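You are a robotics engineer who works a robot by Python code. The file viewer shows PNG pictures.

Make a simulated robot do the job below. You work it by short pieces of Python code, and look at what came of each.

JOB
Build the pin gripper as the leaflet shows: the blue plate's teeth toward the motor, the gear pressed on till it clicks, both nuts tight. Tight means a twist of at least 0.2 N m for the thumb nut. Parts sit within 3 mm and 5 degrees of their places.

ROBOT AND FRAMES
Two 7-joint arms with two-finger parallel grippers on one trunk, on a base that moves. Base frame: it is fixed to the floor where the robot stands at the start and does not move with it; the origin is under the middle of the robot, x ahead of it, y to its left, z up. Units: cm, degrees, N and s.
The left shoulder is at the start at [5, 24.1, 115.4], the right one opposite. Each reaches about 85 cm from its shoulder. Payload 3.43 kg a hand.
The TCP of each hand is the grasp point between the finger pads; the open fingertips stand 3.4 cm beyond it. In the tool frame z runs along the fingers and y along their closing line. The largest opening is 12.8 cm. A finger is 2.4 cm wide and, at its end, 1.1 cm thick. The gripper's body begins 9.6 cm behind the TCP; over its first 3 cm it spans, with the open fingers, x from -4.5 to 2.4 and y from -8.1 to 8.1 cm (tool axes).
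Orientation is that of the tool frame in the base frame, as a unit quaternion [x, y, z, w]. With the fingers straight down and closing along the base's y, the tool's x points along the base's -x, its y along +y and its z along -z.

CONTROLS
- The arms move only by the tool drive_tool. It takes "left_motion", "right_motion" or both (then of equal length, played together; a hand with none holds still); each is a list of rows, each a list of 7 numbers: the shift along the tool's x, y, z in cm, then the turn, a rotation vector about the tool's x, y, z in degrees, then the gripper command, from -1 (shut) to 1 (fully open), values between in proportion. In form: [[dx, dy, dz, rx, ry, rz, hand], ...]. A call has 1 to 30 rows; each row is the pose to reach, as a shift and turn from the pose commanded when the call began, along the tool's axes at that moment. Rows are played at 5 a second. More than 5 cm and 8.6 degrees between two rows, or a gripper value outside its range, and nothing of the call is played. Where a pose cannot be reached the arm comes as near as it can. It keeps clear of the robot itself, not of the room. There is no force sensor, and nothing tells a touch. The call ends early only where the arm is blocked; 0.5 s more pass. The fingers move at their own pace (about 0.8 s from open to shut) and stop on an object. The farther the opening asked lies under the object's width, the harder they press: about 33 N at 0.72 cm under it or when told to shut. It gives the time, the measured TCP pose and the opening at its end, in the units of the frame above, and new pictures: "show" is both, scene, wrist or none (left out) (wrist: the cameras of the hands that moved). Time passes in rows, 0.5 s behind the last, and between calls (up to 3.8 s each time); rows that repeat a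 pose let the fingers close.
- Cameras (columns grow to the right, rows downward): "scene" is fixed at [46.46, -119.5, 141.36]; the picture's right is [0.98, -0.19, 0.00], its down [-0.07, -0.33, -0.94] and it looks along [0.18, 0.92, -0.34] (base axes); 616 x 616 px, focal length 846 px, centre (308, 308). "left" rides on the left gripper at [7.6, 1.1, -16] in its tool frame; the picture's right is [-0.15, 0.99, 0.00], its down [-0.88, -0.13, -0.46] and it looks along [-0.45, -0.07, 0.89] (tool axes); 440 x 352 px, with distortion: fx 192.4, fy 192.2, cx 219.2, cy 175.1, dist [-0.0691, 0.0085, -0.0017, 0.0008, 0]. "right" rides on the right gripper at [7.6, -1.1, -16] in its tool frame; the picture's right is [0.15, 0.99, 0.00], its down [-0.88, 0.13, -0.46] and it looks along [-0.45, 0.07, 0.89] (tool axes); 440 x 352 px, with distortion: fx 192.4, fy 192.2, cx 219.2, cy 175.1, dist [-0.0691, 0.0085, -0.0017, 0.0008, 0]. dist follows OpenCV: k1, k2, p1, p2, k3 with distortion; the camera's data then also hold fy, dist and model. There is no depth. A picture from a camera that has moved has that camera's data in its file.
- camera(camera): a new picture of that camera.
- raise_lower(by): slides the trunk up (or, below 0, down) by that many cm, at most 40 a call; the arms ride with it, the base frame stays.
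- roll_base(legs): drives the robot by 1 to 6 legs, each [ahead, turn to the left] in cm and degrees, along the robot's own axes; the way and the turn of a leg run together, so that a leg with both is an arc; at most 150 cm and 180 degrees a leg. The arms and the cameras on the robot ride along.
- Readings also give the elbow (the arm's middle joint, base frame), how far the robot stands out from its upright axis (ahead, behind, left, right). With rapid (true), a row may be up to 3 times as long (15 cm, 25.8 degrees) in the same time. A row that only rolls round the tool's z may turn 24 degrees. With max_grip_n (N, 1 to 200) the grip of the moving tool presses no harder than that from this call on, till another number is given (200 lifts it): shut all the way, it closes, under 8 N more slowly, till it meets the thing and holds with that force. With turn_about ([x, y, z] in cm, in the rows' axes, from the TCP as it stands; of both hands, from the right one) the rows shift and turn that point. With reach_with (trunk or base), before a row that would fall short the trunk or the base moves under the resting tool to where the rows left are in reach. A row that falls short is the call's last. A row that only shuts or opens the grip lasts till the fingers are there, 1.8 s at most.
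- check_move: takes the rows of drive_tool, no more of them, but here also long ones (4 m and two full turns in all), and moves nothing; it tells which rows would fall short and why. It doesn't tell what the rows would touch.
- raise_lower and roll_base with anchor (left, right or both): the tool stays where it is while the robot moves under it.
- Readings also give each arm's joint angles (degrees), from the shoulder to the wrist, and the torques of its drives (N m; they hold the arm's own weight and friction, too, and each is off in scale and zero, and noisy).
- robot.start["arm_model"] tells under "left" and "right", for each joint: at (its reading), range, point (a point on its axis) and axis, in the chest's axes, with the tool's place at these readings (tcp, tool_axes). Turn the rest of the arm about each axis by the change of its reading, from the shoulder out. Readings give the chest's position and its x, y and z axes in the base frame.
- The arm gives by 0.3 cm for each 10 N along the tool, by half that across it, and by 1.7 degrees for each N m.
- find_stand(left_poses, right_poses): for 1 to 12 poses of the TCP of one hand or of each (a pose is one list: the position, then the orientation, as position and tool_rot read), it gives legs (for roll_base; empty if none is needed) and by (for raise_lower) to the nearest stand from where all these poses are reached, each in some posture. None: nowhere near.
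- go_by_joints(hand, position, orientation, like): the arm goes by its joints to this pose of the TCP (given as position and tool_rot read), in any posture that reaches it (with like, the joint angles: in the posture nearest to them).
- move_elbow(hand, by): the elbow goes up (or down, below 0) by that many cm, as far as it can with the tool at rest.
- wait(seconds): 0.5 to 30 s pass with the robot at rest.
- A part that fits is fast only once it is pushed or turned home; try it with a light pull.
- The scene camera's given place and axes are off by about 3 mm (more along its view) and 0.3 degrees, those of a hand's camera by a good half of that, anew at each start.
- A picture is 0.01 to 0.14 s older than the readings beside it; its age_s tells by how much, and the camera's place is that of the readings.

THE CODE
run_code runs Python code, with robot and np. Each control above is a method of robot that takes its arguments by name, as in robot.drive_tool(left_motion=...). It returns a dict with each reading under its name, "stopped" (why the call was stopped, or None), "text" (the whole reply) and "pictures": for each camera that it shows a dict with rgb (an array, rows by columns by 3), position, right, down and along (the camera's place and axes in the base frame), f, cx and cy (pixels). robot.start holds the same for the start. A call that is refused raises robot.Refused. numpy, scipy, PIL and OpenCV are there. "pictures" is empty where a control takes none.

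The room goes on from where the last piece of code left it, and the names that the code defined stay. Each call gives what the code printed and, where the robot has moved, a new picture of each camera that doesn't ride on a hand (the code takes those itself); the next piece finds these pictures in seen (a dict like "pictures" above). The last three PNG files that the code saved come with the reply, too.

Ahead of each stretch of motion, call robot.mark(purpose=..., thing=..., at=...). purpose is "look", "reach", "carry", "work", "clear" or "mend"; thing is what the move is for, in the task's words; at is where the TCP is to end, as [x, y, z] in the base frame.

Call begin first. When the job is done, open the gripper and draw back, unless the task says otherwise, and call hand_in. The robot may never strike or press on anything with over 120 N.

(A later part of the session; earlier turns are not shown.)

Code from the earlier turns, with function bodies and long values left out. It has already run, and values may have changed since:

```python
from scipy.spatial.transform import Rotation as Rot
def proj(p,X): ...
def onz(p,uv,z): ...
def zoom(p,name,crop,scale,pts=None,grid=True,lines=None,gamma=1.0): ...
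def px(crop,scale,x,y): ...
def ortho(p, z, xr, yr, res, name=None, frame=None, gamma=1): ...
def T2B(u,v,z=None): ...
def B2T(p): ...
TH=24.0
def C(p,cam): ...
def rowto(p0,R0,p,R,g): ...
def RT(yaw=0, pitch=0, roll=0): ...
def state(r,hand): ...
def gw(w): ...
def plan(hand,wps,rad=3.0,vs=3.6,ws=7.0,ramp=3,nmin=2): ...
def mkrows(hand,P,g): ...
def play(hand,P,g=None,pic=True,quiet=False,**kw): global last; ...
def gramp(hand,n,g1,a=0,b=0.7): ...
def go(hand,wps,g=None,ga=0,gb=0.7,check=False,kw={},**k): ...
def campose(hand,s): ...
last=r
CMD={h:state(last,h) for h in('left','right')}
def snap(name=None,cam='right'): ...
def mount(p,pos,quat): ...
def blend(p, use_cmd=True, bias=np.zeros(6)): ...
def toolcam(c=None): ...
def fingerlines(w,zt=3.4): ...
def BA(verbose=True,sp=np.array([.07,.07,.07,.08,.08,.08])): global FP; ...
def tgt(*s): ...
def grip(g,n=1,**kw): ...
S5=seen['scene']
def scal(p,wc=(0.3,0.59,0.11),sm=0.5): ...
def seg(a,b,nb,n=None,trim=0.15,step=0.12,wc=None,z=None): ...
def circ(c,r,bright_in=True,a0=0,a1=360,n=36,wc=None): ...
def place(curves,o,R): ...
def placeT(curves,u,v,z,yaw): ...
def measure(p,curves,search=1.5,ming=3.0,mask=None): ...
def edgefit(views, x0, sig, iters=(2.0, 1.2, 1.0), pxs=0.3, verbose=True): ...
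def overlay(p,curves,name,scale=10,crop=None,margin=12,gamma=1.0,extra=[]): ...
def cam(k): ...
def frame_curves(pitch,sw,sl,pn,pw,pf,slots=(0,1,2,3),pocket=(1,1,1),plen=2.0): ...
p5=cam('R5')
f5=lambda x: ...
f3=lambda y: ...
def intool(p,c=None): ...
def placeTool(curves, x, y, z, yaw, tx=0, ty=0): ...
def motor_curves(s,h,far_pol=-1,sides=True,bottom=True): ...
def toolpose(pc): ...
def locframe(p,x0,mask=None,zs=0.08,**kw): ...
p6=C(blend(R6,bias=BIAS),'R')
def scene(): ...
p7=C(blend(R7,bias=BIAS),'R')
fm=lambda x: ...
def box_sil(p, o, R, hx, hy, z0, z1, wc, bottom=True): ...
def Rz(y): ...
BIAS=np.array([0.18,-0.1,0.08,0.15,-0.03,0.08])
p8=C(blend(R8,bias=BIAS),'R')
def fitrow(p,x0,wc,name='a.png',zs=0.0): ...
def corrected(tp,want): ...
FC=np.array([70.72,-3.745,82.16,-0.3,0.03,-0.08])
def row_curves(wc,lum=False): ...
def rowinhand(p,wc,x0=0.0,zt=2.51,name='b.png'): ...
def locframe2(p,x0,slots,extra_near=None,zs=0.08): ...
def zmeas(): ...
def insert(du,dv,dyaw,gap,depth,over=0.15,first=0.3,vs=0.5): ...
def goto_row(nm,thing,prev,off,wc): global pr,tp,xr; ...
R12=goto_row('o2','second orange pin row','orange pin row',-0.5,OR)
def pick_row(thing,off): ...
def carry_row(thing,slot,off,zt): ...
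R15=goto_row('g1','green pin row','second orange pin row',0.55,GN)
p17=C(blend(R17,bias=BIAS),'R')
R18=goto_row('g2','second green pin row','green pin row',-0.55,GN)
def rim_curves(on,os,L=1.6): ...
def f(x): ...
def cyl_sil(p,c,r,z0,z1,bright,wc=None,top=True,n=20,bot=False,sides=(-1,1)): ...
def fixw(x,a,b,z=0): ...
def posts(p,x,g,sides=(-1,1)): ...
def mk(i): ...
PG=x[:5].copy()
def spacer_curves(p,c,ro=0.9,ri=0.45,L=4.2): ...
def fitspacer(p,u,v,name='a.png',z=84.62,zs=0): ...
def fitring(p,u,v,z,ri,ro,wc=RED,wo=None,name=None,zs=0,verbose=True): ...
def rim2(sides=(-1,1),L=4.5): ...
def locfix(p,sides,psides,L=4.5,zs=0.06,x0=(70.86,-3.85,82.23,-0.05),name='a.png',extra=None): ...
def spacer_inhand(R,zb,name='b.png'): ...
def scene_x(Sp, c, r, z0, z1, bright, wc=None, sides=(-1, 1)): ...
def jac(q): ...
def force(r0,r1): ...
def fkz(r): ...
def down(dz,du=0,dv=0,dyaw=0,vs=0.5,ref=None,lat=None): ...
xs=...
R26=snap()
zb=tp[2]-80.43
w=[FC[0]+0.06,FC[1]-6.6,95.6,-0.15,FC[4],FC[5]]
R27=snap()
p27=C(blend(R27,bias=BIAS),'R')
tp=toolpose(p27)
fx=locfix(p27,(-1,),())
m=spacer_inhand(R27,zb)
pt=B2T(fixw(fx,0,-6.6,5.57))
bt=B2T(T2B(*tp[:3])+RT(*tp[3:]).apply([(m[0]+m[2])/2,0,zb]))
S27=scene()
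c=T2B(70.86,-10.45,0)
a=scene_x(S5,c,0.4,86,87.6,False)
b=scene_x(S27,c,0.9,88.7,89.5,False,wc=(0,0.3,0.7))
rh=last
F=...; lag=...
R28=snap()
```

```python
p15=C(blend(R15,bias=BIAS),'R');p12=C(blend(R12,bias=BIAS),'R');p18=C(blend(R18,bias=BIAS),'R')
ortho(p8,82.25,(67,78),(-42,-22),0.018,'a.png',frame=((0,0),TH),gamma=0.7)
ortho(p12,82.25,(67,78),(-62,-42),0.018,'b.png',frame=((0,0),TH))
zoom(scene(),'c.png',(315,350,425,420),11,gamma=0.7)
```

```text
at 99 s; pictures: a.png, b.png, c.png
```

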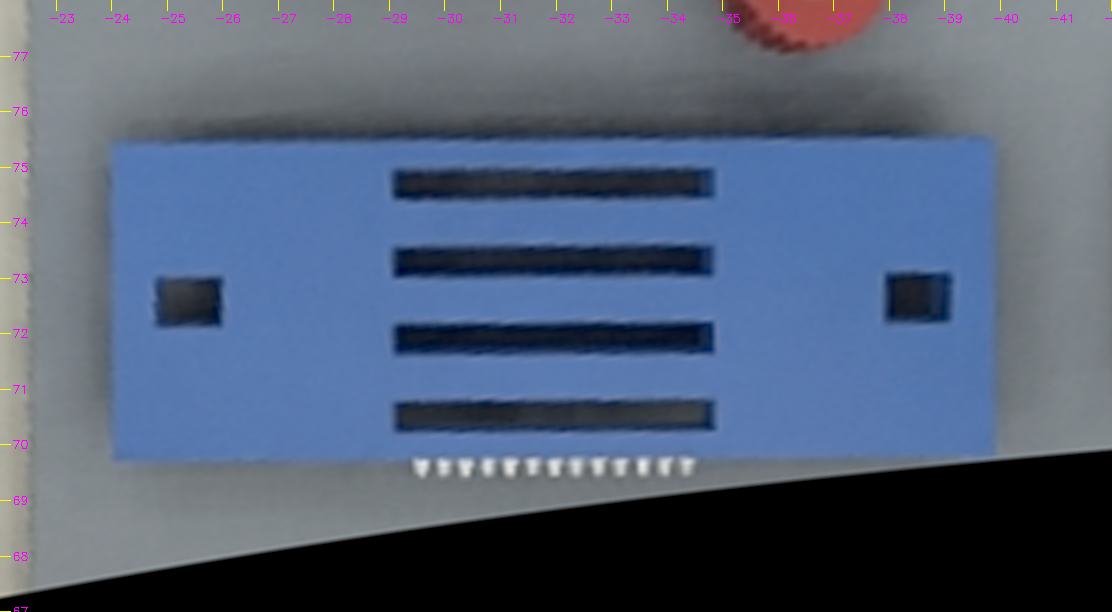

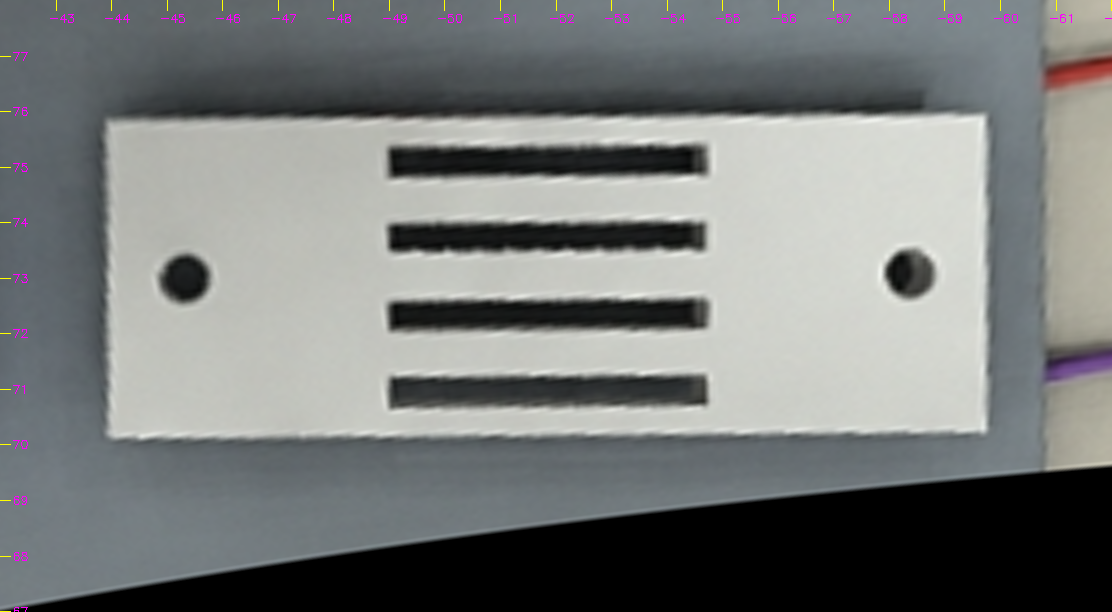

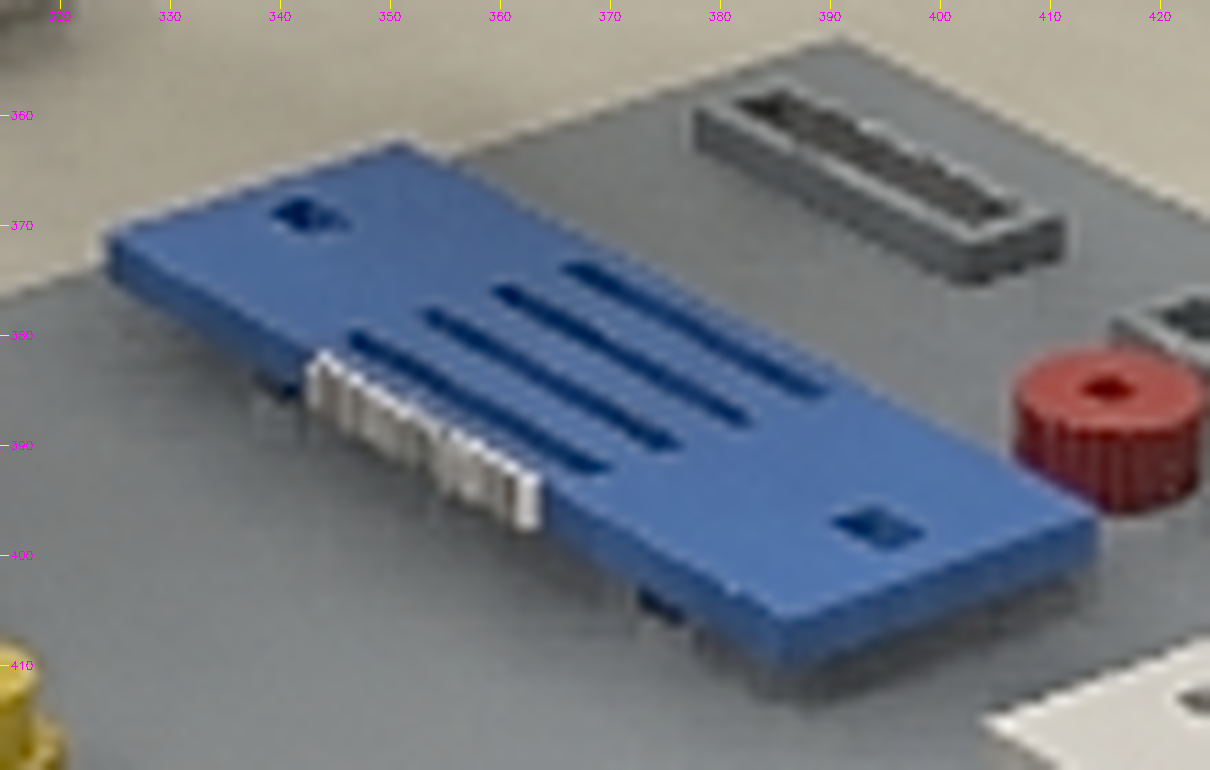

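```python
BL=(0,0,1)
def plate_curves(kind,hw=2.9,hl=7.95,sw=0.55,sl=5.75,ha=0.9,hb=1.2,outer=(1,1,1,1),holes=(-1,1),slots=(0,1,2,3),wc=None):
    # plate frame: a across (x), b along (y), z up, origin on the top face
    wc=wc or (BL if kind=='blue' else (0.3,0.59,0.11)); cs=[]
    for i in slots:
        a=(i-1.5)*1.4
        cs+=[seg((a+s*sw/2,-sl/2,0),(a+s*sw/2,sl/2,0),(s,0,0),trim=0.3,n=20,wc=wc) for s in(-1,1)]
    for h in holes:
        if kind=='blue':
            cs+=[seg((s*ha/2,h*6.6-hb/2,0),(s*ha/2,h*6.6+hb/2,0),(s,0,0),trim=0.2,n=8,wc=wc) for s in(-1,1)]
            cs+=[seg((-ha/2,h*6.6+s*hb/2,0),(ha/2,h*6.6+s*hb/2,0),(0,s,0),trim=0.2,n=6,wc=wc) for s in(-1,1)]
        else: cs.append(circ((0,h*6.6,0),ha/2,False,n=28,wc=wc))
    for k,s in ((0,-1),(1,1)):
        if outer[k]: cs+=[seg((s*hw,b0,0),(s*hw,b1,0),(-s,0,0),trim=0.2,n=16,wc=wc) for b0,b1 in((-hl,-2.8),(2.8,hl))]
        if outer[2+k]: cs.append(seg((-hw,s*hl,0),(hw,s*hl,0),(0,-s,0),trim=0.3,n=20,wc=wc))
    return cs
f=lambda x:(p8,placeT(plate_curves('blue',*x[4:]),*x[:4]))
xb=edgefit([(f,None)],[72.6,-31.95,82.25,0.4,2.9,7.95,.55,5.75,.9,1.2],[1,1,.1,2,.2,.2,.1,0,.1,.1]);overlay(*f(xb),'a.png')
f=lambda x:(p12,placeT(plate_curves('white',*x[4:]),*x[:4]))
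xw=edgefit([(f,None)],[73.05,-51.85,82.25,0.4,2.9,7.95,.55,5.75,.9,1.2],[1,1,.1,2,.2,.2,.1,0,.1,0]);overlay(*f(xw),'b.png')
c=CMD['right'].copy()
wps=[(c[0],c[1],94.5),tgt(72.55,-28.05,94.5,-269.6,0,0),tgt(72.55,-28.05,88,-269.6,0,0)]
P=go('right',wps,rad=[1.0,2],ws=18,check=True)
P=go('right',wps[:2]+[tgt(72.55,-28.05,84.6,-269.6,0,0),tgt(72.55,-28.05,94.5,-269.6,0,0),tgt(70.86,-7.75,94.5,-90,0,0),tgt(70.86,-7.75,88.6,-90,0,0)],rad=0.1,ws=18,check=True)
```

```text
edges used 316 of 320 rms px 0.14 
 x [ 72.6   -31.971  82.149   0.346   2.884   7.972   0.556   5.75    0.896   1.203] 
 sd [0.005 0.01  0.034 0.054 0.009 0.016 0.009 0.    0.02  0.025]
edges used 320 of 320 rms px 0.17 
 x [ 73.024 -51.888  82.026   0.393   2.897   7.997   0.533   5.75    0.874   1.2  ] 
 sd [0.005 0.011 0.034 0.055 0.009 0.017 0.01  0.    0.016 0.   ]
21 rows; right hand would fall short: row 14, 15, 16, 17, 18, 19, 20, 21 (row 14: joint 7 at its end (1 is at the shoulder); short by 0.3 cm and 99.0 degrees; another posture of the arm reaches the last pose; with reach_with the robot looks for a place from which the rows are in reach)
37 rows; right hand would fall short: row 8, 9, 10, 11, 12, 13, 14, 15 (row 8: joint 7 at its end (1 is at the shoulder); short by 0.6 cm and 85.0 degrees; another posture of the arm reaches the last pose; with reach_with the robot looks for a place from which the rows are in reach)
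at 99 s; pictures: scene, a.png, b.png
```

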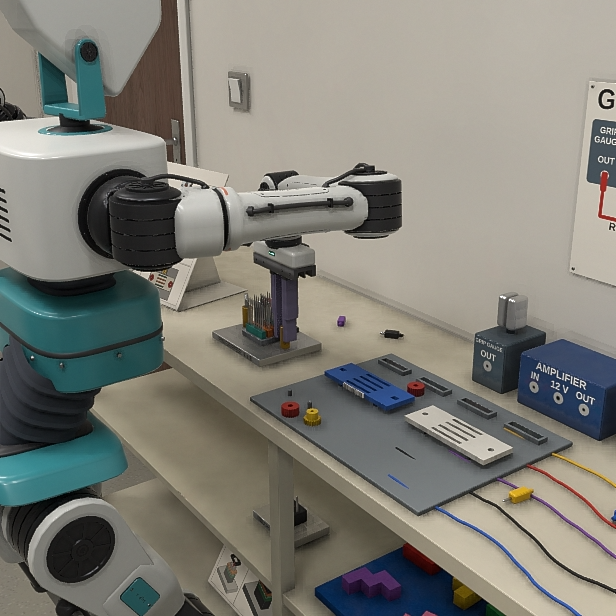

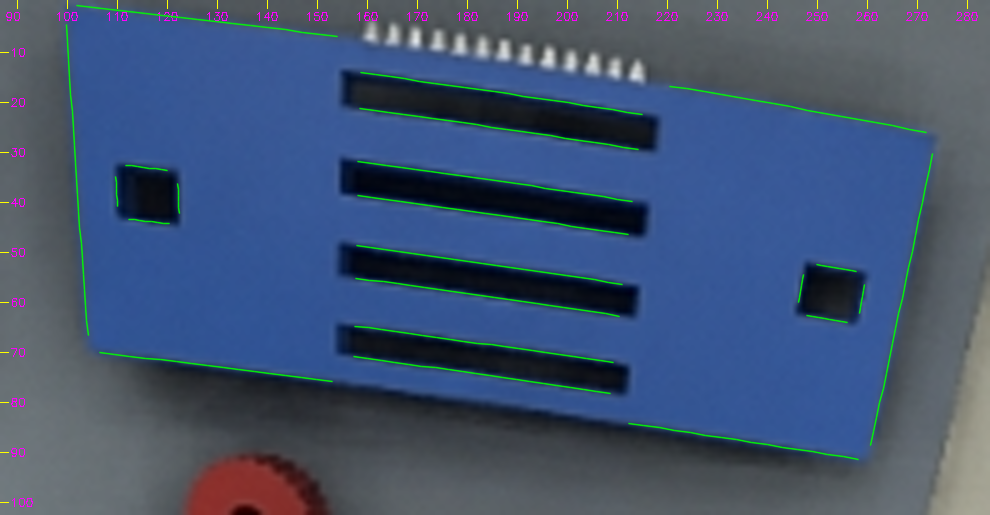

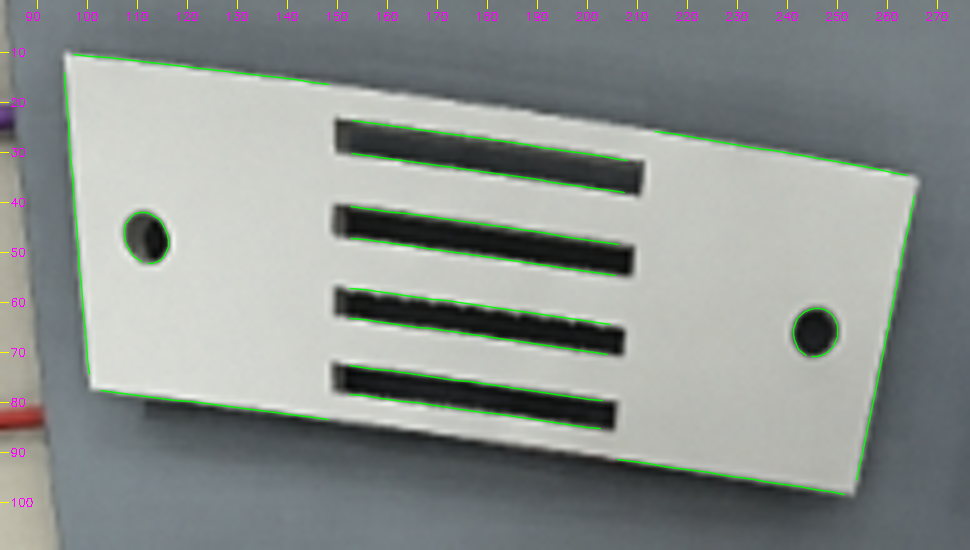

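```python
def mkrows(hand,P,g):
    c=CMD[hand]; p0=T2B(*c[:3]); R0=RT(*c[3:]); rows=[]; prev=np.zeros(3)
    for w,gi in zip(P,g):
        r=np.array(rowto(p0,R0,T2B(*w[:3]),RT(*w[3:]),gi)); v=r[3:6]; n=np.linalg.norm(v)
        if n>1:
            v=min([v*(1+360*k/n) for k in(-1,0,1)],key=lambda a:np.linalg.norm(a-prev))
        r[3:6]=v; prev=v; rows.append([float(x) for x in r])
    return rows
c=CMD['right'].copy()
P=go('right',wps,rad=[1.0,2],ws=18,check=True)
print(np.array(mkrows('right',P,[0]*len(P))).round(2))
P=go('right',wps[:2]+[tgt(72.55,-28.05,84.6,-269.6,0,0),tgt(72.55,-28.05,94.5,-269.6,0,0),tgt(70.86,-7.75,94.5,-90,0,0),tgt(70.86,-7.75,88.6,-90,0,0)],rad=0.1,ws=18,check=True)
```

```text
21 rows; every row is in reach
[[  0.    -0.    -1.18   0.     0.     0.     0.  ]
 [  0.    -0.    -3.53   0.     0.     0.     0.  ]
 [  0.    -0.01  -7.07  -0.     0.     0.06   0.  ]
 [ -0.1   -1.12  -7.94  -0.01   0.02  17.01   0.  ]
 [ -0.22  -2.27  -7.93  -0.02   0.05  34.68   0.  ]
 [ -0.33  -3.43  -7.93  -0.03   0.07  52.34   0.  ]
 [ -0.44  -4.58  -7.92  -0.04   0.1   70.01   0.  ]
 [ -0.55  -5.73  -7.91  -0.05   0.12  87.68   0.  ]
 [ -0.66  -6.89  -7.91  -0.06   0.15 105.34   0.  ]
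 [ -0.77  -8.04  -7.9   -0.06   0.17 123.01   0.  ]
 [ -0.89  -9.19  -7.89  -0.07   0.2  140.68   0.  ]
 [ -1.   -10.35  -7.89  -0.08   0.22 158.34   0.  ]
 [ -1.11 -11.5   -7.88  -0.09   0.25 176.01   0.  ]
 [ -1.22 -12.65  -7.87  -0.1    0.27 193.67   0.  ]
 [ -1.33 -13.81  -7.86  -0.11   0.3  211.34   0.  ]
 [ -1.45 -14.96  -7.86  -0.12   0.32 229.01   0.  ]
 [ -1.56 -16.11  -7.82  -0.13   0.34 246.67   0.  ]
 [ -1.67 -17.27  -7.16  -0.14   0.37 264.34   0.  ]
 [ -1.7  -17.61  -4.37  -0.14   0.38 269.6    0.  ]
 [ -1.7  -17.6   -2.35  -0.14   0.38 269.6    0.  ]
 [ -1.71 -17.6   -1.34  -0.14   0.38 269.6    0.  ]]
37 rows; every row is in reach
at 99 s; pictures: scene
```

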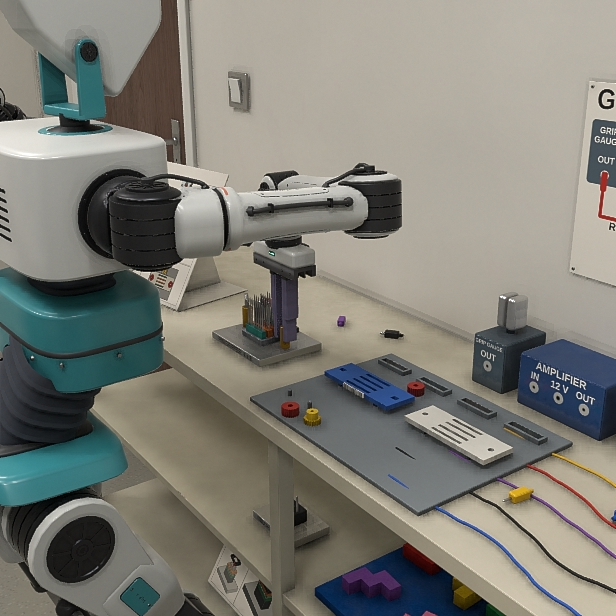

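```python
robot.mark(purpose='clear',thing='second spacer',at=list(T2B(c[0],c[1],94)))
grip(gw(2.6),quiet=True)
robot.mark(purpose='reach',thing='blue plate',at=list(T2B(72.6,-28.05,84.6)))
wps=[(c[0],c[1],94.5),tgt(72.6,-28.05,94.5,-269.6,0,0),tgt(72.6,-28.05,87.2,-269.6,0,0)]
try: r=go('right',wps,rad=[1.0,2],ws=17,g=gw(7.6),ga=0.35,gb=0.75)
except robot.Refused as e:
    print('refused',e); r=go('right',wps,rad=[1.0,2],ws=8.2,g=gw(7.6),ga=0.35,gb=0.75)
R29=snap();p29=C(blend(R29,bias=BIAS),'R');tp=toolpose(p29);print(tp)
f=lambda x:(p29,placeT(plate_curves('blue',2.9,8.0,outer=(0,0,0,0)),*x[:4]))
xb=edgefit([(f,None)],[72.6,-31.97,82.15,0.35],[1,1,.15,2],iters=(2.5,1.5,1,1));overlay(*f(xb),'a.png',margin=40)
```

```text
refused row 4 steps farther than a row can; nothing moved
t 108.3 stopped None | right [ 72.47 -28.03  87.28  90.34  -0.06  -0.51] meas-cmd [ 0.05 -0.08  0.16  0.09 -0.09 -0.43] w 7.61
   q [98.7, 44.3, -109.5, 110.2, -89.0, 75.2, 157.6] tq [12.52, -0.07, 6.28, -0.25, -0.04, 0.06, -0.04] chest [30.91, 1.43, 115.49]
[ 72.578 -28.058  87.214  90.337   0.022  -0.333]
edges used 216 of 216 rms px 0.15 
 x [ 72.527 -31.962  82.152   0.373] 
 sd [0.005 0.013 0.041 0.091]
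at 108 s; pictures: scene, a.png
```

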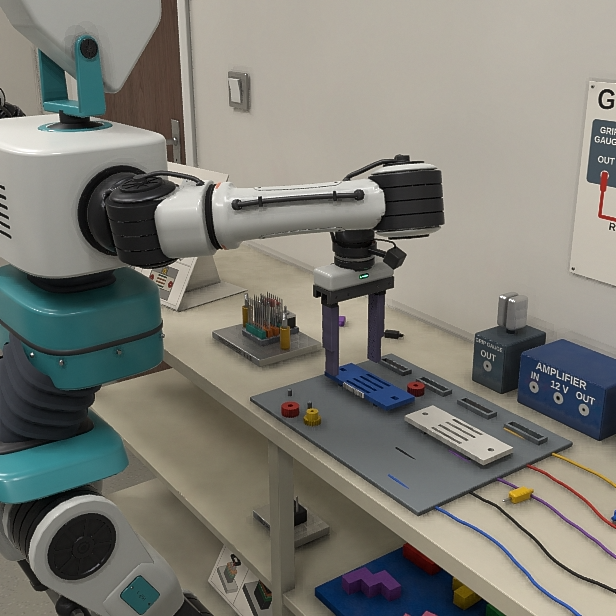

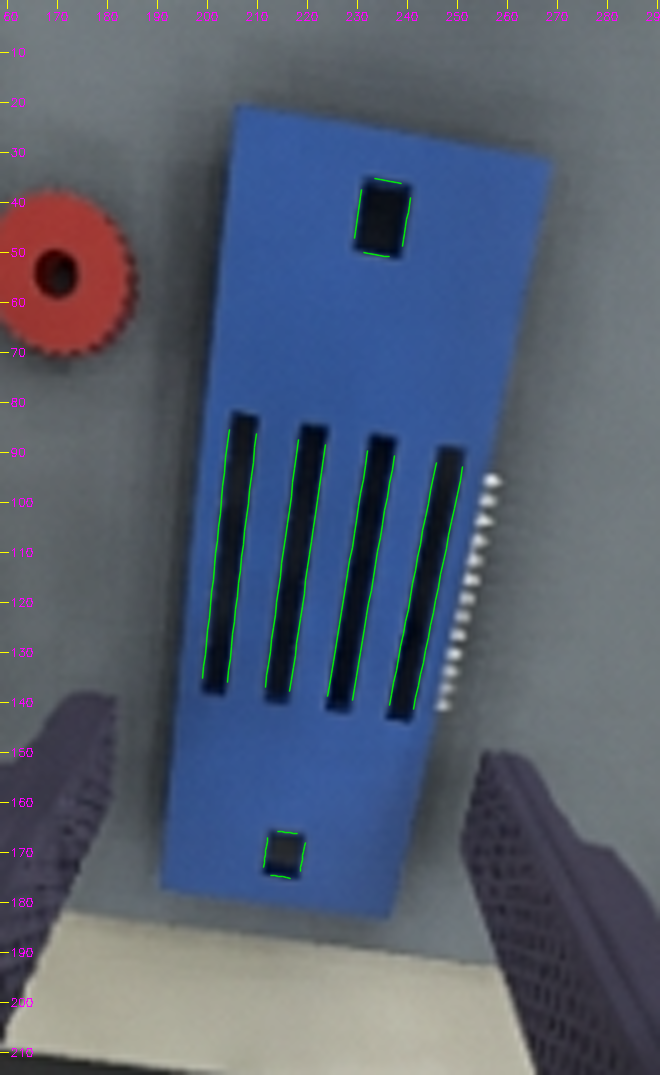

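```python
g=B2T(fixw(xb,0,3.95))
robot.mark(purpose='reach',thing='blue plate',at=list(T2B(g[0],g[1],84.5)))
go('right',[corrected(tp,[g[0],g[1],84.5,90+xb[3],0,-0.15])],g=gw(6.8),vs=1.2,ramp=1.5)
grip(-1)
R30=snap();tp=toolpose(C(blend(R30,bias=BIAS),'R'));print(tp)
def plate_inhand(R,kind,x0,name='b.png',sig=(1,1,.1,2,2,2),mask=None,**kw):
    t=intool(R)
    # plate's long axis along the tool's x; x: centre (3), yaw, tilt about long axis, droop
    f=lambda x:(t,place(plate_curves(kind,2.9,8.0,**kw),np.array(x[:3]),Rot.from_quat([0,1,0,0])*Rot.from_euler('ZYX',[x[3],x[5],x[4]],degrees=True)*Rot.from_euler('z',90,degrees=True)))
    m=edgefit([(f,mask)],x0,sig,iters=(2.5,1.5,1,1));overlay(*f(m),name,margin=25);return m
mb=plate_inhand(R30,'blue',[3.95,0,2.35,0,0,0],outer=(0,0,0,0))
```

```text
t 109.8 stopped None | right [ 72.57 -28.16  84.62  90.4   -0.29   0.19] meas-cmd [ 0.23 -0.26  0.21  0.11 -0.3   0.08] w 6.81
   q [95.5, 43.7, -110.6, 108.8, -91.4, 72.6, 157.4] tq [12.04, -0.24, 6.2, -0.51, -0.05, 0.03, 0.04] chest [30.92, 1.43, 115.49]
t 110.6 stopped None | right [ 72.52 -28.05  84.58  90.34  -0.09  -0.35] meas-cmd [ 0.18 -0.15  0.17  0.05 -0.1  -0.45] w 5.7
   q [95.6, 43.7, -110.6, 109.2, -91.9, 72.6, 157.9] tq [11.76, 0.2, 6.29, -0.16, 0.02, 0.02, -0.05] chest [30.92, 1.43, 115.49]
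[ 72.533 -28.041  84.508  90.373  -0.086  -0.142]
edges used 216 of 216 rms px 0.17 
 x [ 3.944  0.017  2.423 -0.157  2.18  -0.388] 
 sd [0.027 0.006 0.046 0.092 2.255 0.79 ]
at 111 s; pictures: scene, b.png
```

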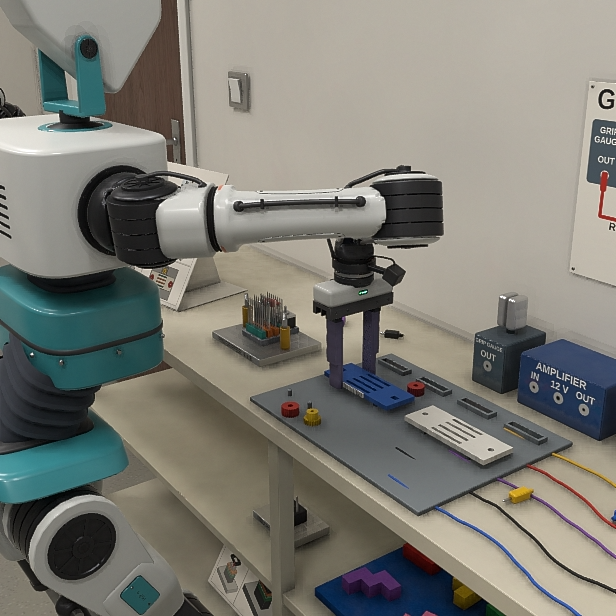

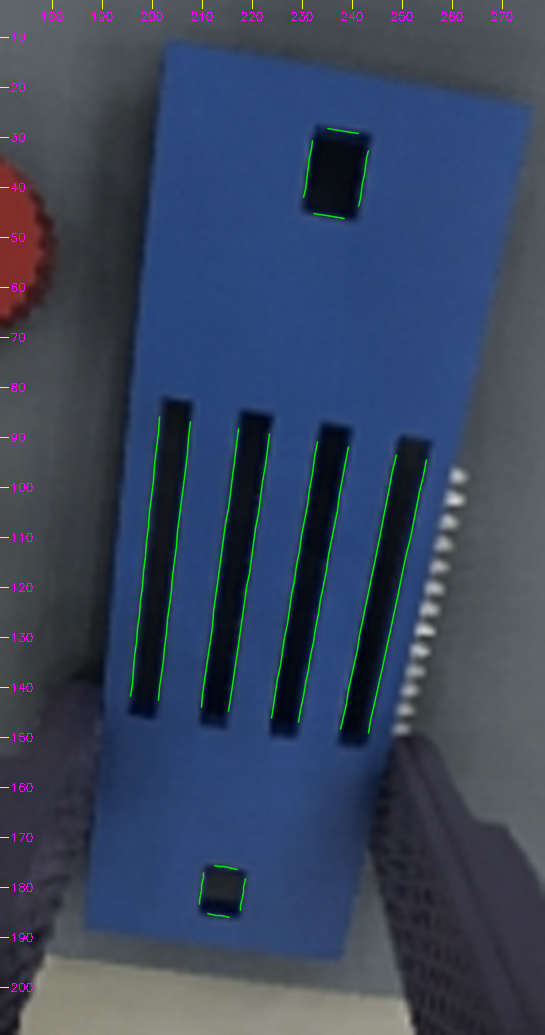

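```python
tips=[px((160,90),9,*p) for p in[(258,428),(350,440),(441,455),(530,466),(621,481),(710,489),(797,508),(886,524)]]
for z in(88.3,88.6,88.9): a=B2T(onz(p17,tips,z));print(z,a[:,0].mean(),a[:,1].mean(),(a[-1,1]-a[0,1])/7)
c=CMD['right'].copy()
robot.mark(purpose='carry',thing='blue plate',at=list(T2B(70.86,-7.8,88.6)))
w=[FC[0]+0.02,FC[1]-3.95,94.6,-90.1,0,0]
r=go('right',[(c[0],c[1],c[2]+2.0),(c[0],c[1]+2,94.6,c[3]+25),w,(w[0],w[1],92.9)],rad=[1.0,4,0.8],ws=7.5)
R31=snap();p31=C(blend(R31,bias=BIAS),'R');tp=toolpose(p31);print(tp)
mb=plate_inhand(R31,'blue',mb*[1,1,1,1,0,1],outer=(0,0,0,0))
zoom(R31,'a.png',(150,0,320,210),5);S31=scene();zoom(S31,'c.png',(210,255,330,365),9)
```

```text
88.3 70.34556524695759 -3.839984261435186 0.7439111571037701
88.6 70.25247991196434 -3.8609635323542943 0.727545070174194
88.9 70.1593945769711 -3.8819428032734082 0.7111789832446185
t 116.4 stopped None | right [ 70.78  -7.94  93.03 -89.92   0.19   0.29] meas-cmd [ 0.07 -0.24  0.13  0.18  0.19  0.29] w 5.7
   q [96.0, 11.2, -94.5, 93.2, -84.5, 86.1, -5.2] tq [13.41, -0.18, 6.48, -1.33, -0.16, -0.18, -0.02] chest [30.96, 1.3, 115.25]
[ 70.865  -7.862  93.015 -89.962   0.139   0.236]
edges used 187 of 216 rms px 0.38 
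 x [ 3.879 -0.009  2.227  0.044 -0.273  1.485] 
 sd [0.027 0.007 0.059 0.138 1.604 0.926]
at 116 s; pictures: scene, b.png, a.png, c.png
```

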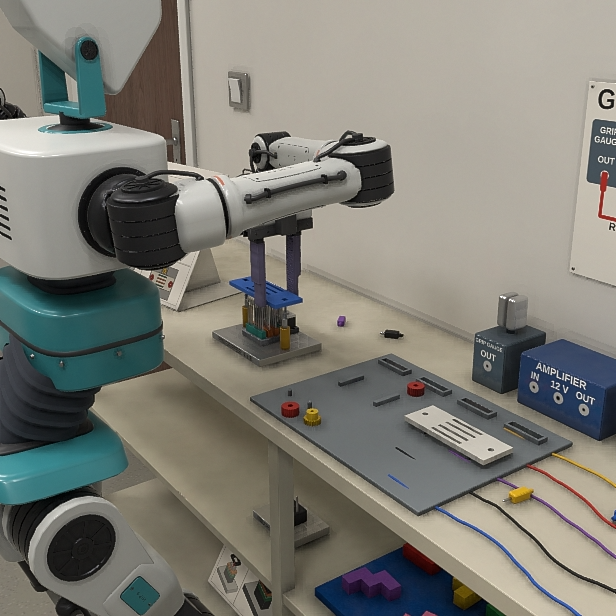

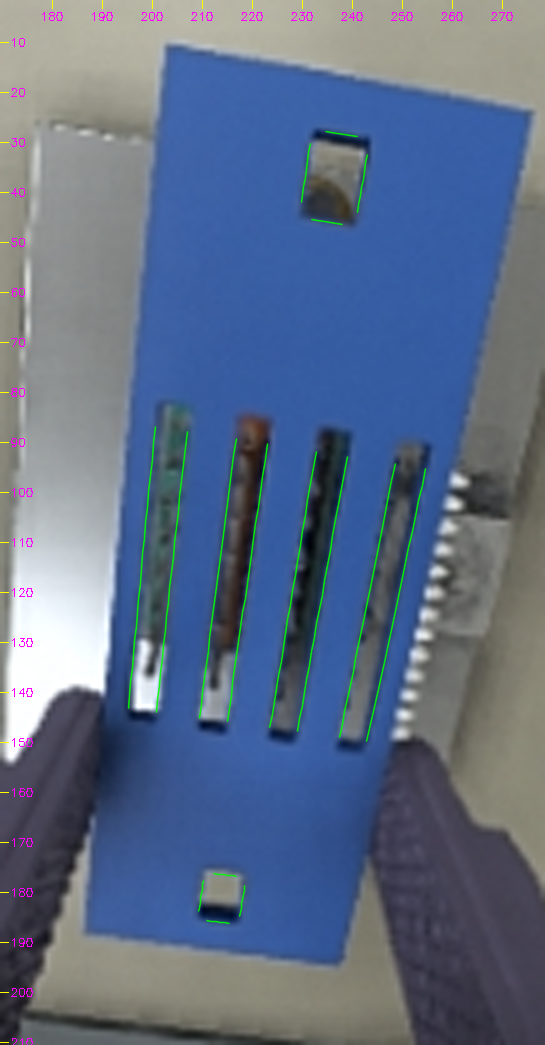

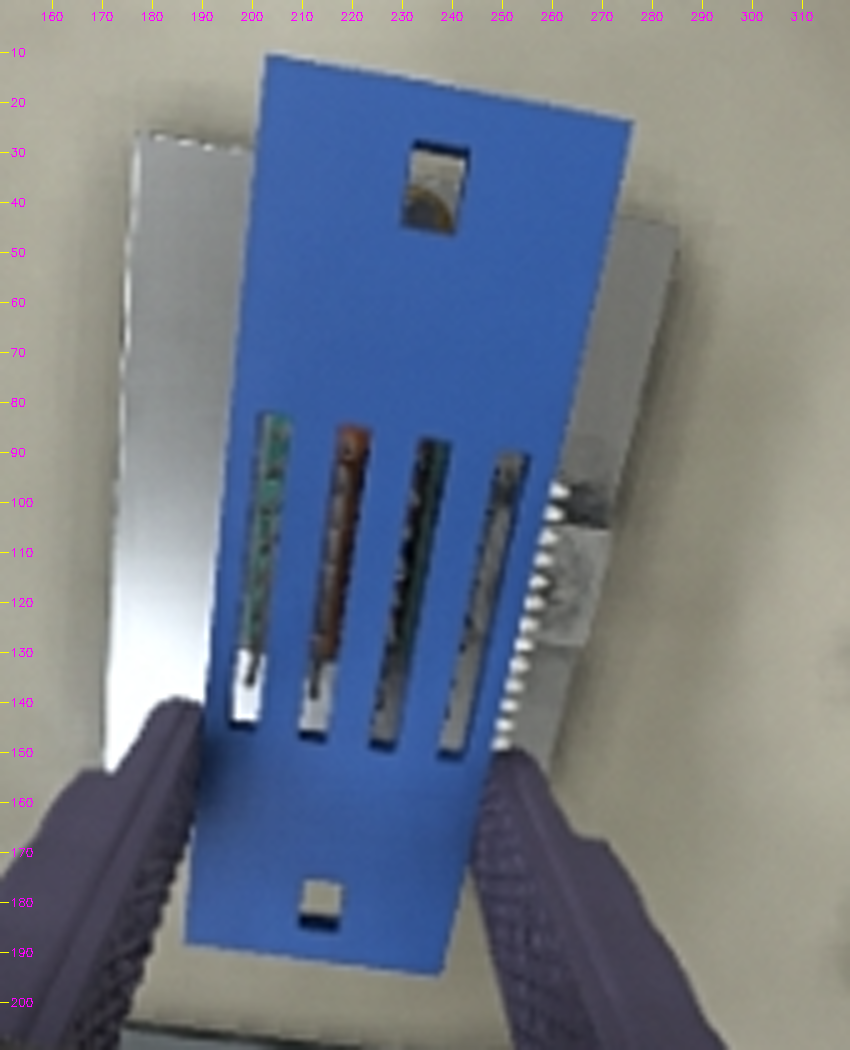

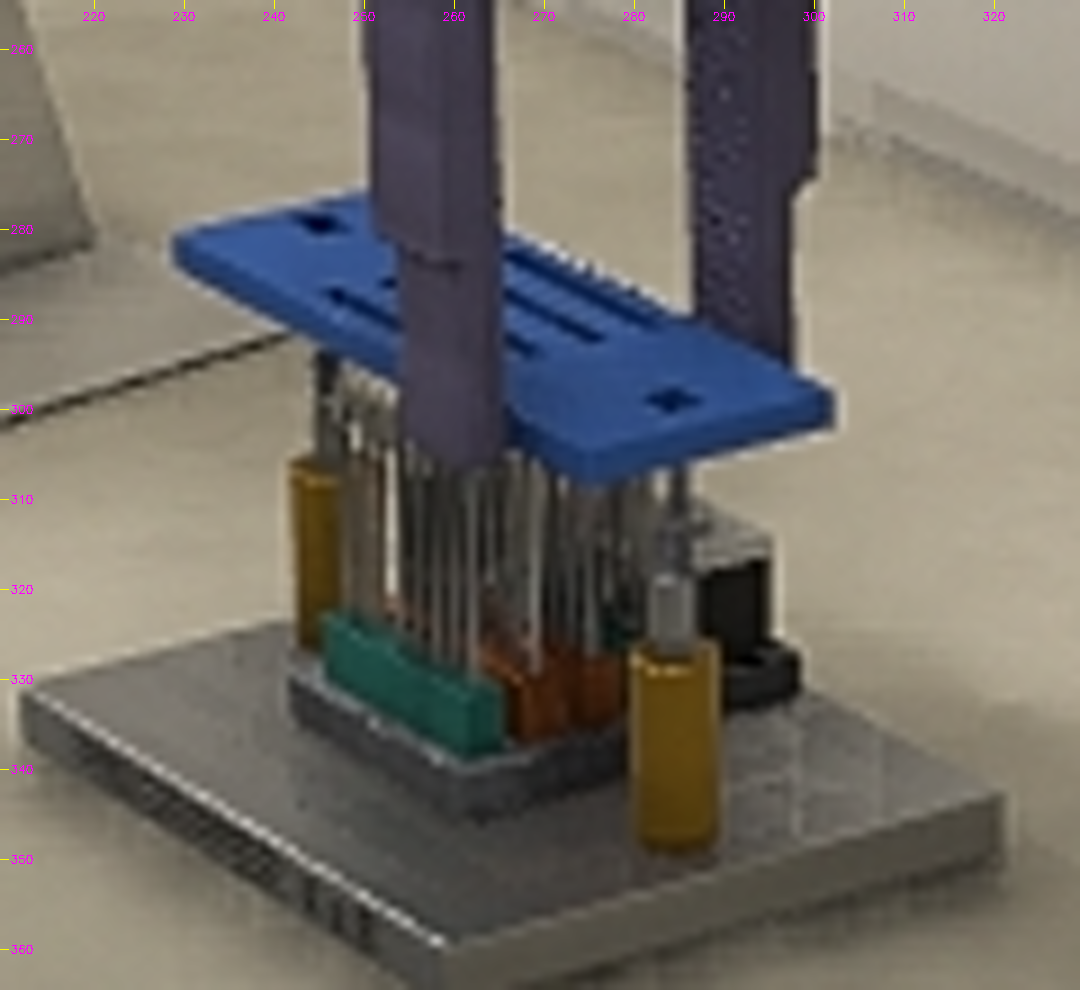

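```python
def base_curves(an,af,bl,br,which=(1,1,1,1),rng=None,z=-1.0):
    rng=rng or {}
    cs=[]
    def S(a,b,n):
        c=seg(a,b,n,n=40,trim=0.3);c['any']=True;return c
    if which[0]: r=rng.get(0,(-8.5,8.5));cs.append(S((-an,r[0],z),(-an,r[1],z),(1,0,0)))
    if which[1]:
        for r in rng.get(1,[(-8.5,8.5)]): cs.append(S((af,r[0],z),(af,r[1],z),(1,0,0)))
    if which[2]:
        for r in rng.get(2,[(-6.7,6.7)]): cs.append(S((r[0],bl,z),(r[1],bl,z),(0,1,0)))
    if which[3]:
        for r in rng.get(3,[(-6.7,6.7)]): cs.append(S((r[0],-br,z),(r[1],-br,z),(0,1,0)))
    return cs
for p,sl in((p5,(0,1,2,3)),(p6,(0,1,2,3)),(p7,(0,1,2))):
    f=lambda x:(p,placeT(frame_curves(1.4,1.1,5.72,3.0,1.447,5.9,slots=sl,pocket=(0,0,0))+base_curves(*x[4:],rng={1:[(-8.5,-5.2),(5.2,8.5)],2:[(-6.7,-1.5),(2,6.7)],3:[(-6.7,-1.5),(2,6.7)]}),*x[:4])+posts(p,x,PG))
    x=edgefit([(f,None)],[70.86,-3.85,82.23,0,6.7,6.7,8.5,8.5],[1,1,.06,1,.5,.5,.5,.5],iters=(1.5,1,1))
overlay(*f(x),'a.png')
f=lambda x:(p31,placeT(base_curves(x[4],x[4],8.5,8.5,(1,1,1,0),rng={0:(-5.5,8.5),1:[(-5.5,-2.5),(2.0,8.5)],2:[(-6.7,-4),(5.5,6.7)]}),*x[:4]))
fx=edgefit([(f,None)],[70.86,-3.85,82.23,0,6.7],[1,1,.0,1,.3],iters=(2,1,1));overlay(*f(fx),'b.png')
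mb=plate_inhand(R30,'blue',[3.95,0,2.38,0,0,0],sig=(1,1,.06,2,0,0),outer=(0,0,0,0),name='c.png')
print('diff R30-R31 at plate edges',plate_inhand(R31,'blue',mb,sig=(1,1,0,2,0,0),outer=(0,0,0,0),slots=(),holes=(-1,1),wc=(-1,0,1),name='c.png'))
```

```text
edges used 587 of 644 rms px 0.23 
 x [70.838 -3.867 82.292  0.026  6.654  6.721  8.46   8.398] 
 sd [0.007 0.013 0.064 0.064 0.02  0.022 0.03  0.027]
edges used 618 of 644 rms px 0.27 
 x [70.904 -3.873 82.232 -0.065  6.657  6.722  8.394  8.433] 
 sd [0.005 0.01  0.029 0.049 0.015 0.015 0.02  0.021]
edges used 545 of 582 rms px 0.24 
 x [70.836 -3.868 82.232 -0.14   6.653  6.717  8.4    8.427] 
 sd [0.004 0.01  0.028 0.046 0.014 0.016 0.018 0.02 ]
edges used 197 of 200 rms px 0.25 
 x [70.85  -4.002 82.23   0.277  6.705] 
 sd [0.01  0.01  0.    0.079 0.01 ]
edges used 216 of 216 rms px 0.18 
 x [ 3.932  0.02   2.399 -0.129  0.     0.   ] 
 sd [0.012 0.005 0.03  0.082 0.    0.   ]
edges used 56 of 56 rms px 0.22 
 x [ 3.93  -0.009  2.399 -0.16   0.     0.   ] 
 sd [0.015 0.011 0.    0.094 0.    0.   ]
diff R30-R31 at plate edges [ 3.93  -0.009  2.399 -0.16   0.     0.   ]
at 116 s; pictures: a.png, b.png, c.png
```

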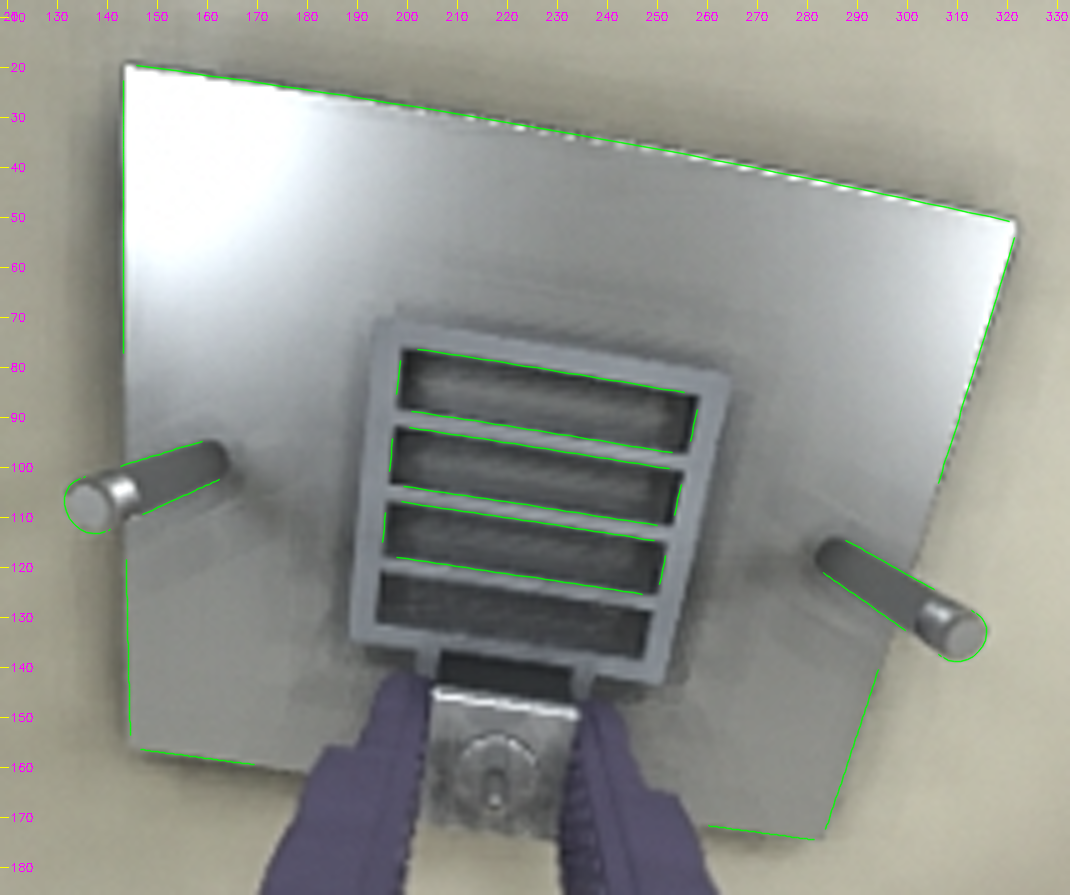

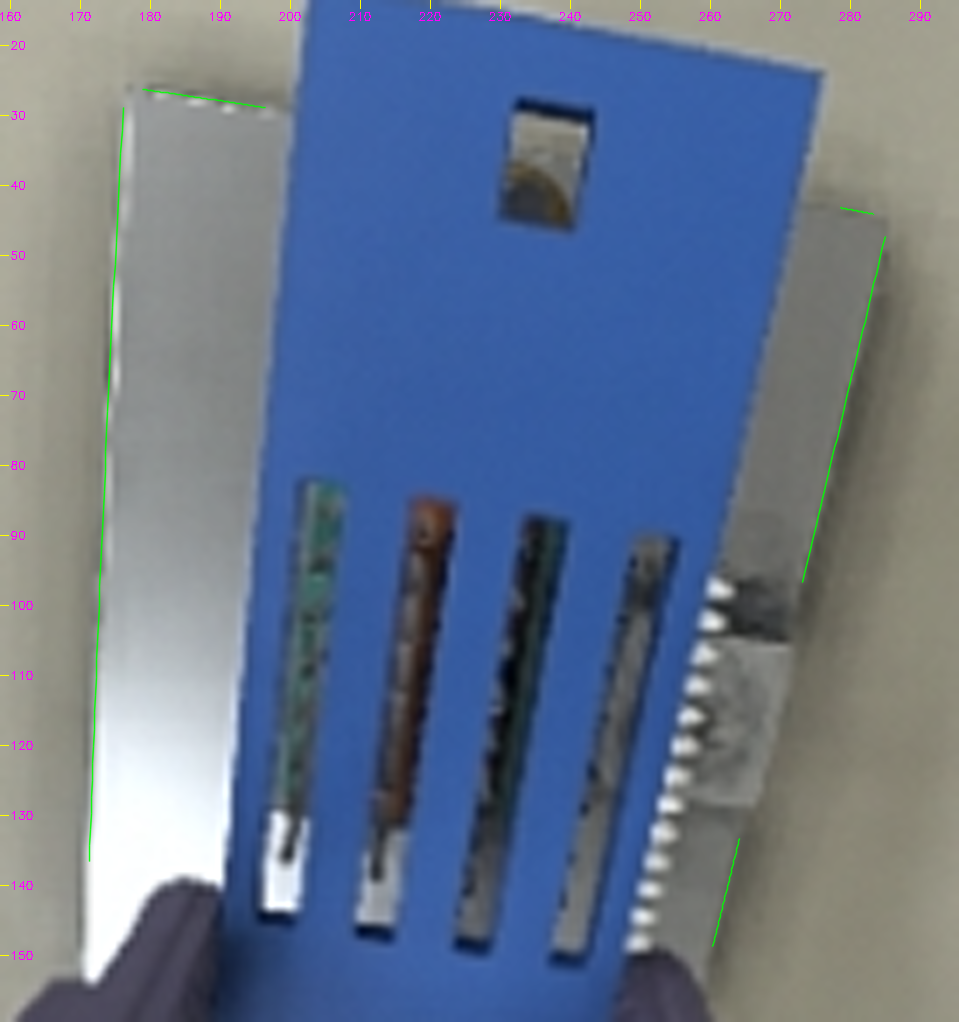

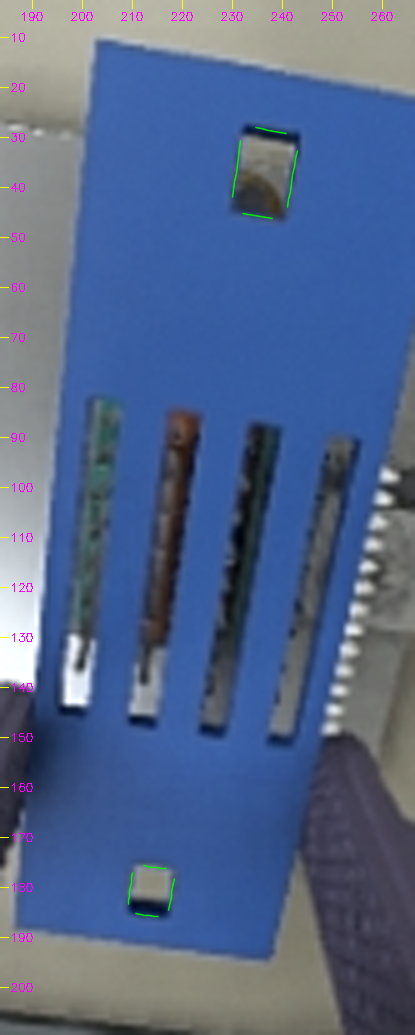

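```python
def plate_world(tp,m):
    R=RT(*tp[3:]);o=T2B(*tp[:3])+R.apply(m[:3]);Rp=R*Rot.from_quat([0,1,0,0])*Rot.from_euler('ZYX',[m[3],m[5],m[4]],degrees=True)*Rot.from_euler('z',90,degrees=True)
    return o,Rp
def holes_world(tp,m,dz=-0.8):
    o,Rp=plate_world(tp,m);H=B2T(o+Rp.apply([[0,-6.6,dz],[0,6.6,dz]]));return H[np.argsort(H[:,1])]
def locbase(p,name='b.png'):
    f=lambda x:(p,placeT(base_curves(x[4],x[4],8.4,8.4,(1,1,1,0),rng={0:(-5.5,8.4),1:[(-5.5,-2.5),(2.0,8.4)],2:[(-6.7,-4),(5.5,6.7)]}),*x[:4]))
    fx=edgefit([(f,None)],[70.86,-3.85,82.23,0,6.7],[1,1,.0,1,.3],iters=(2,1,1));overlay(*f(fx),name);return fx
mb=np.array([3.93,0.012,2.4,-0.14,0,0])
fx=locbase(p31);H=holes_world(tp,mb);Pp=np.array([B2T(fixw(fx,0,s*6.6,5.57)) for s in(-1,1)])
print('holes',H,'posts',Pp,'err',Pp-H,sep='\n')
Sc=C(S5,'S')
f=lambda x:(Sc,posts(Sc,x,PG)+placeT([c for c in frame_curves(1.4,1.1,5.72,3.0,1.447,5.9,pocket=(0,0,0))],*x))
def scene_posts():
    out=[]
    for s,z0,z1 in((-1,81.6,86.5),(1,82.5,86.5)):
        a=scene_x(S5,T2B(70.86,-3.85+s*6.6,0),0.4,z0,z1,False);out.append(a[0]);print(a[0],a[1])
scene_posts()
def scene_plate(Sp,kind,z,x0=(70.86,-3.85,0),name='c.png',mask=None):
    p=C(Sp,'S');wc=(-1,0,1) if kind=='blue' else None
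    def f(x):
        cs=box_sil(p,T2B(x[0],x[1],0),Rz(x[3]),2.9,8.0,x[2]-0.8,x[2],wc)
        return p,cs+placeT(plate_curves(kind,2.9,8.0,outer=(0,0,0,0),slots=()),*x)
    x=edgefit([(f,mask)],[x0[0],x0[1],z,x0[2]],[1,1,.3,1],iters=(2,1.2,1));overlay(*f(x),name);return x
xsb=scene_plate(S31,'blue',90.6,mask=lambda uv:~(((uv[:,0]>249)&(uv[:,0]<267))|((uv[:,0]>284)&(uv[:,0]<299)&(uv[:,1]<298))|((uv[:,0]>266)&(uv[:,0]<286)&(uv[:,1]<292))))
for s in(-1,1):
    h=B2T(fixw(xsb,0,s*6.6));print(h,(h[:2]-[70.86,-3.85+s*6.6])@np.array([0.85,-0.53]))
```

```text
edges used 197 of 200 rms px 0.25 
 x [70.849 -3.902 82.23   0.28   6.705] 
 sd [0.01  0.01  0.    0.079 0.01 ]
holes
[[ 70.876 -10.524  89.809]
 [ 70.899   2.676  89.841]]
posts
[[ 70.882 -10.502  87.8  ]
 [ 70.817   2.698  87.8  ]]
err
[[ 0.006  0.022 -2.009]
 [-0.082  0.022 -2.041]]
[-0.331  0.353] [ 0.836 -0.548  0.   ]
[-0.014  0.38 ] [ 0.861 -0.508  0.   ]
edges used 94 of 130 rms px 0.21 
 x [71.085 -3.513 90.599 -0.725] 
 sd [0.271 0.433 0.179 0.258]
[ 71.002 -10.113  90.599] -0.05820867910820795
[71.169  3.086 90.599] 0.08438637121563614
at 116 s; pictures: b.png, c.png
```

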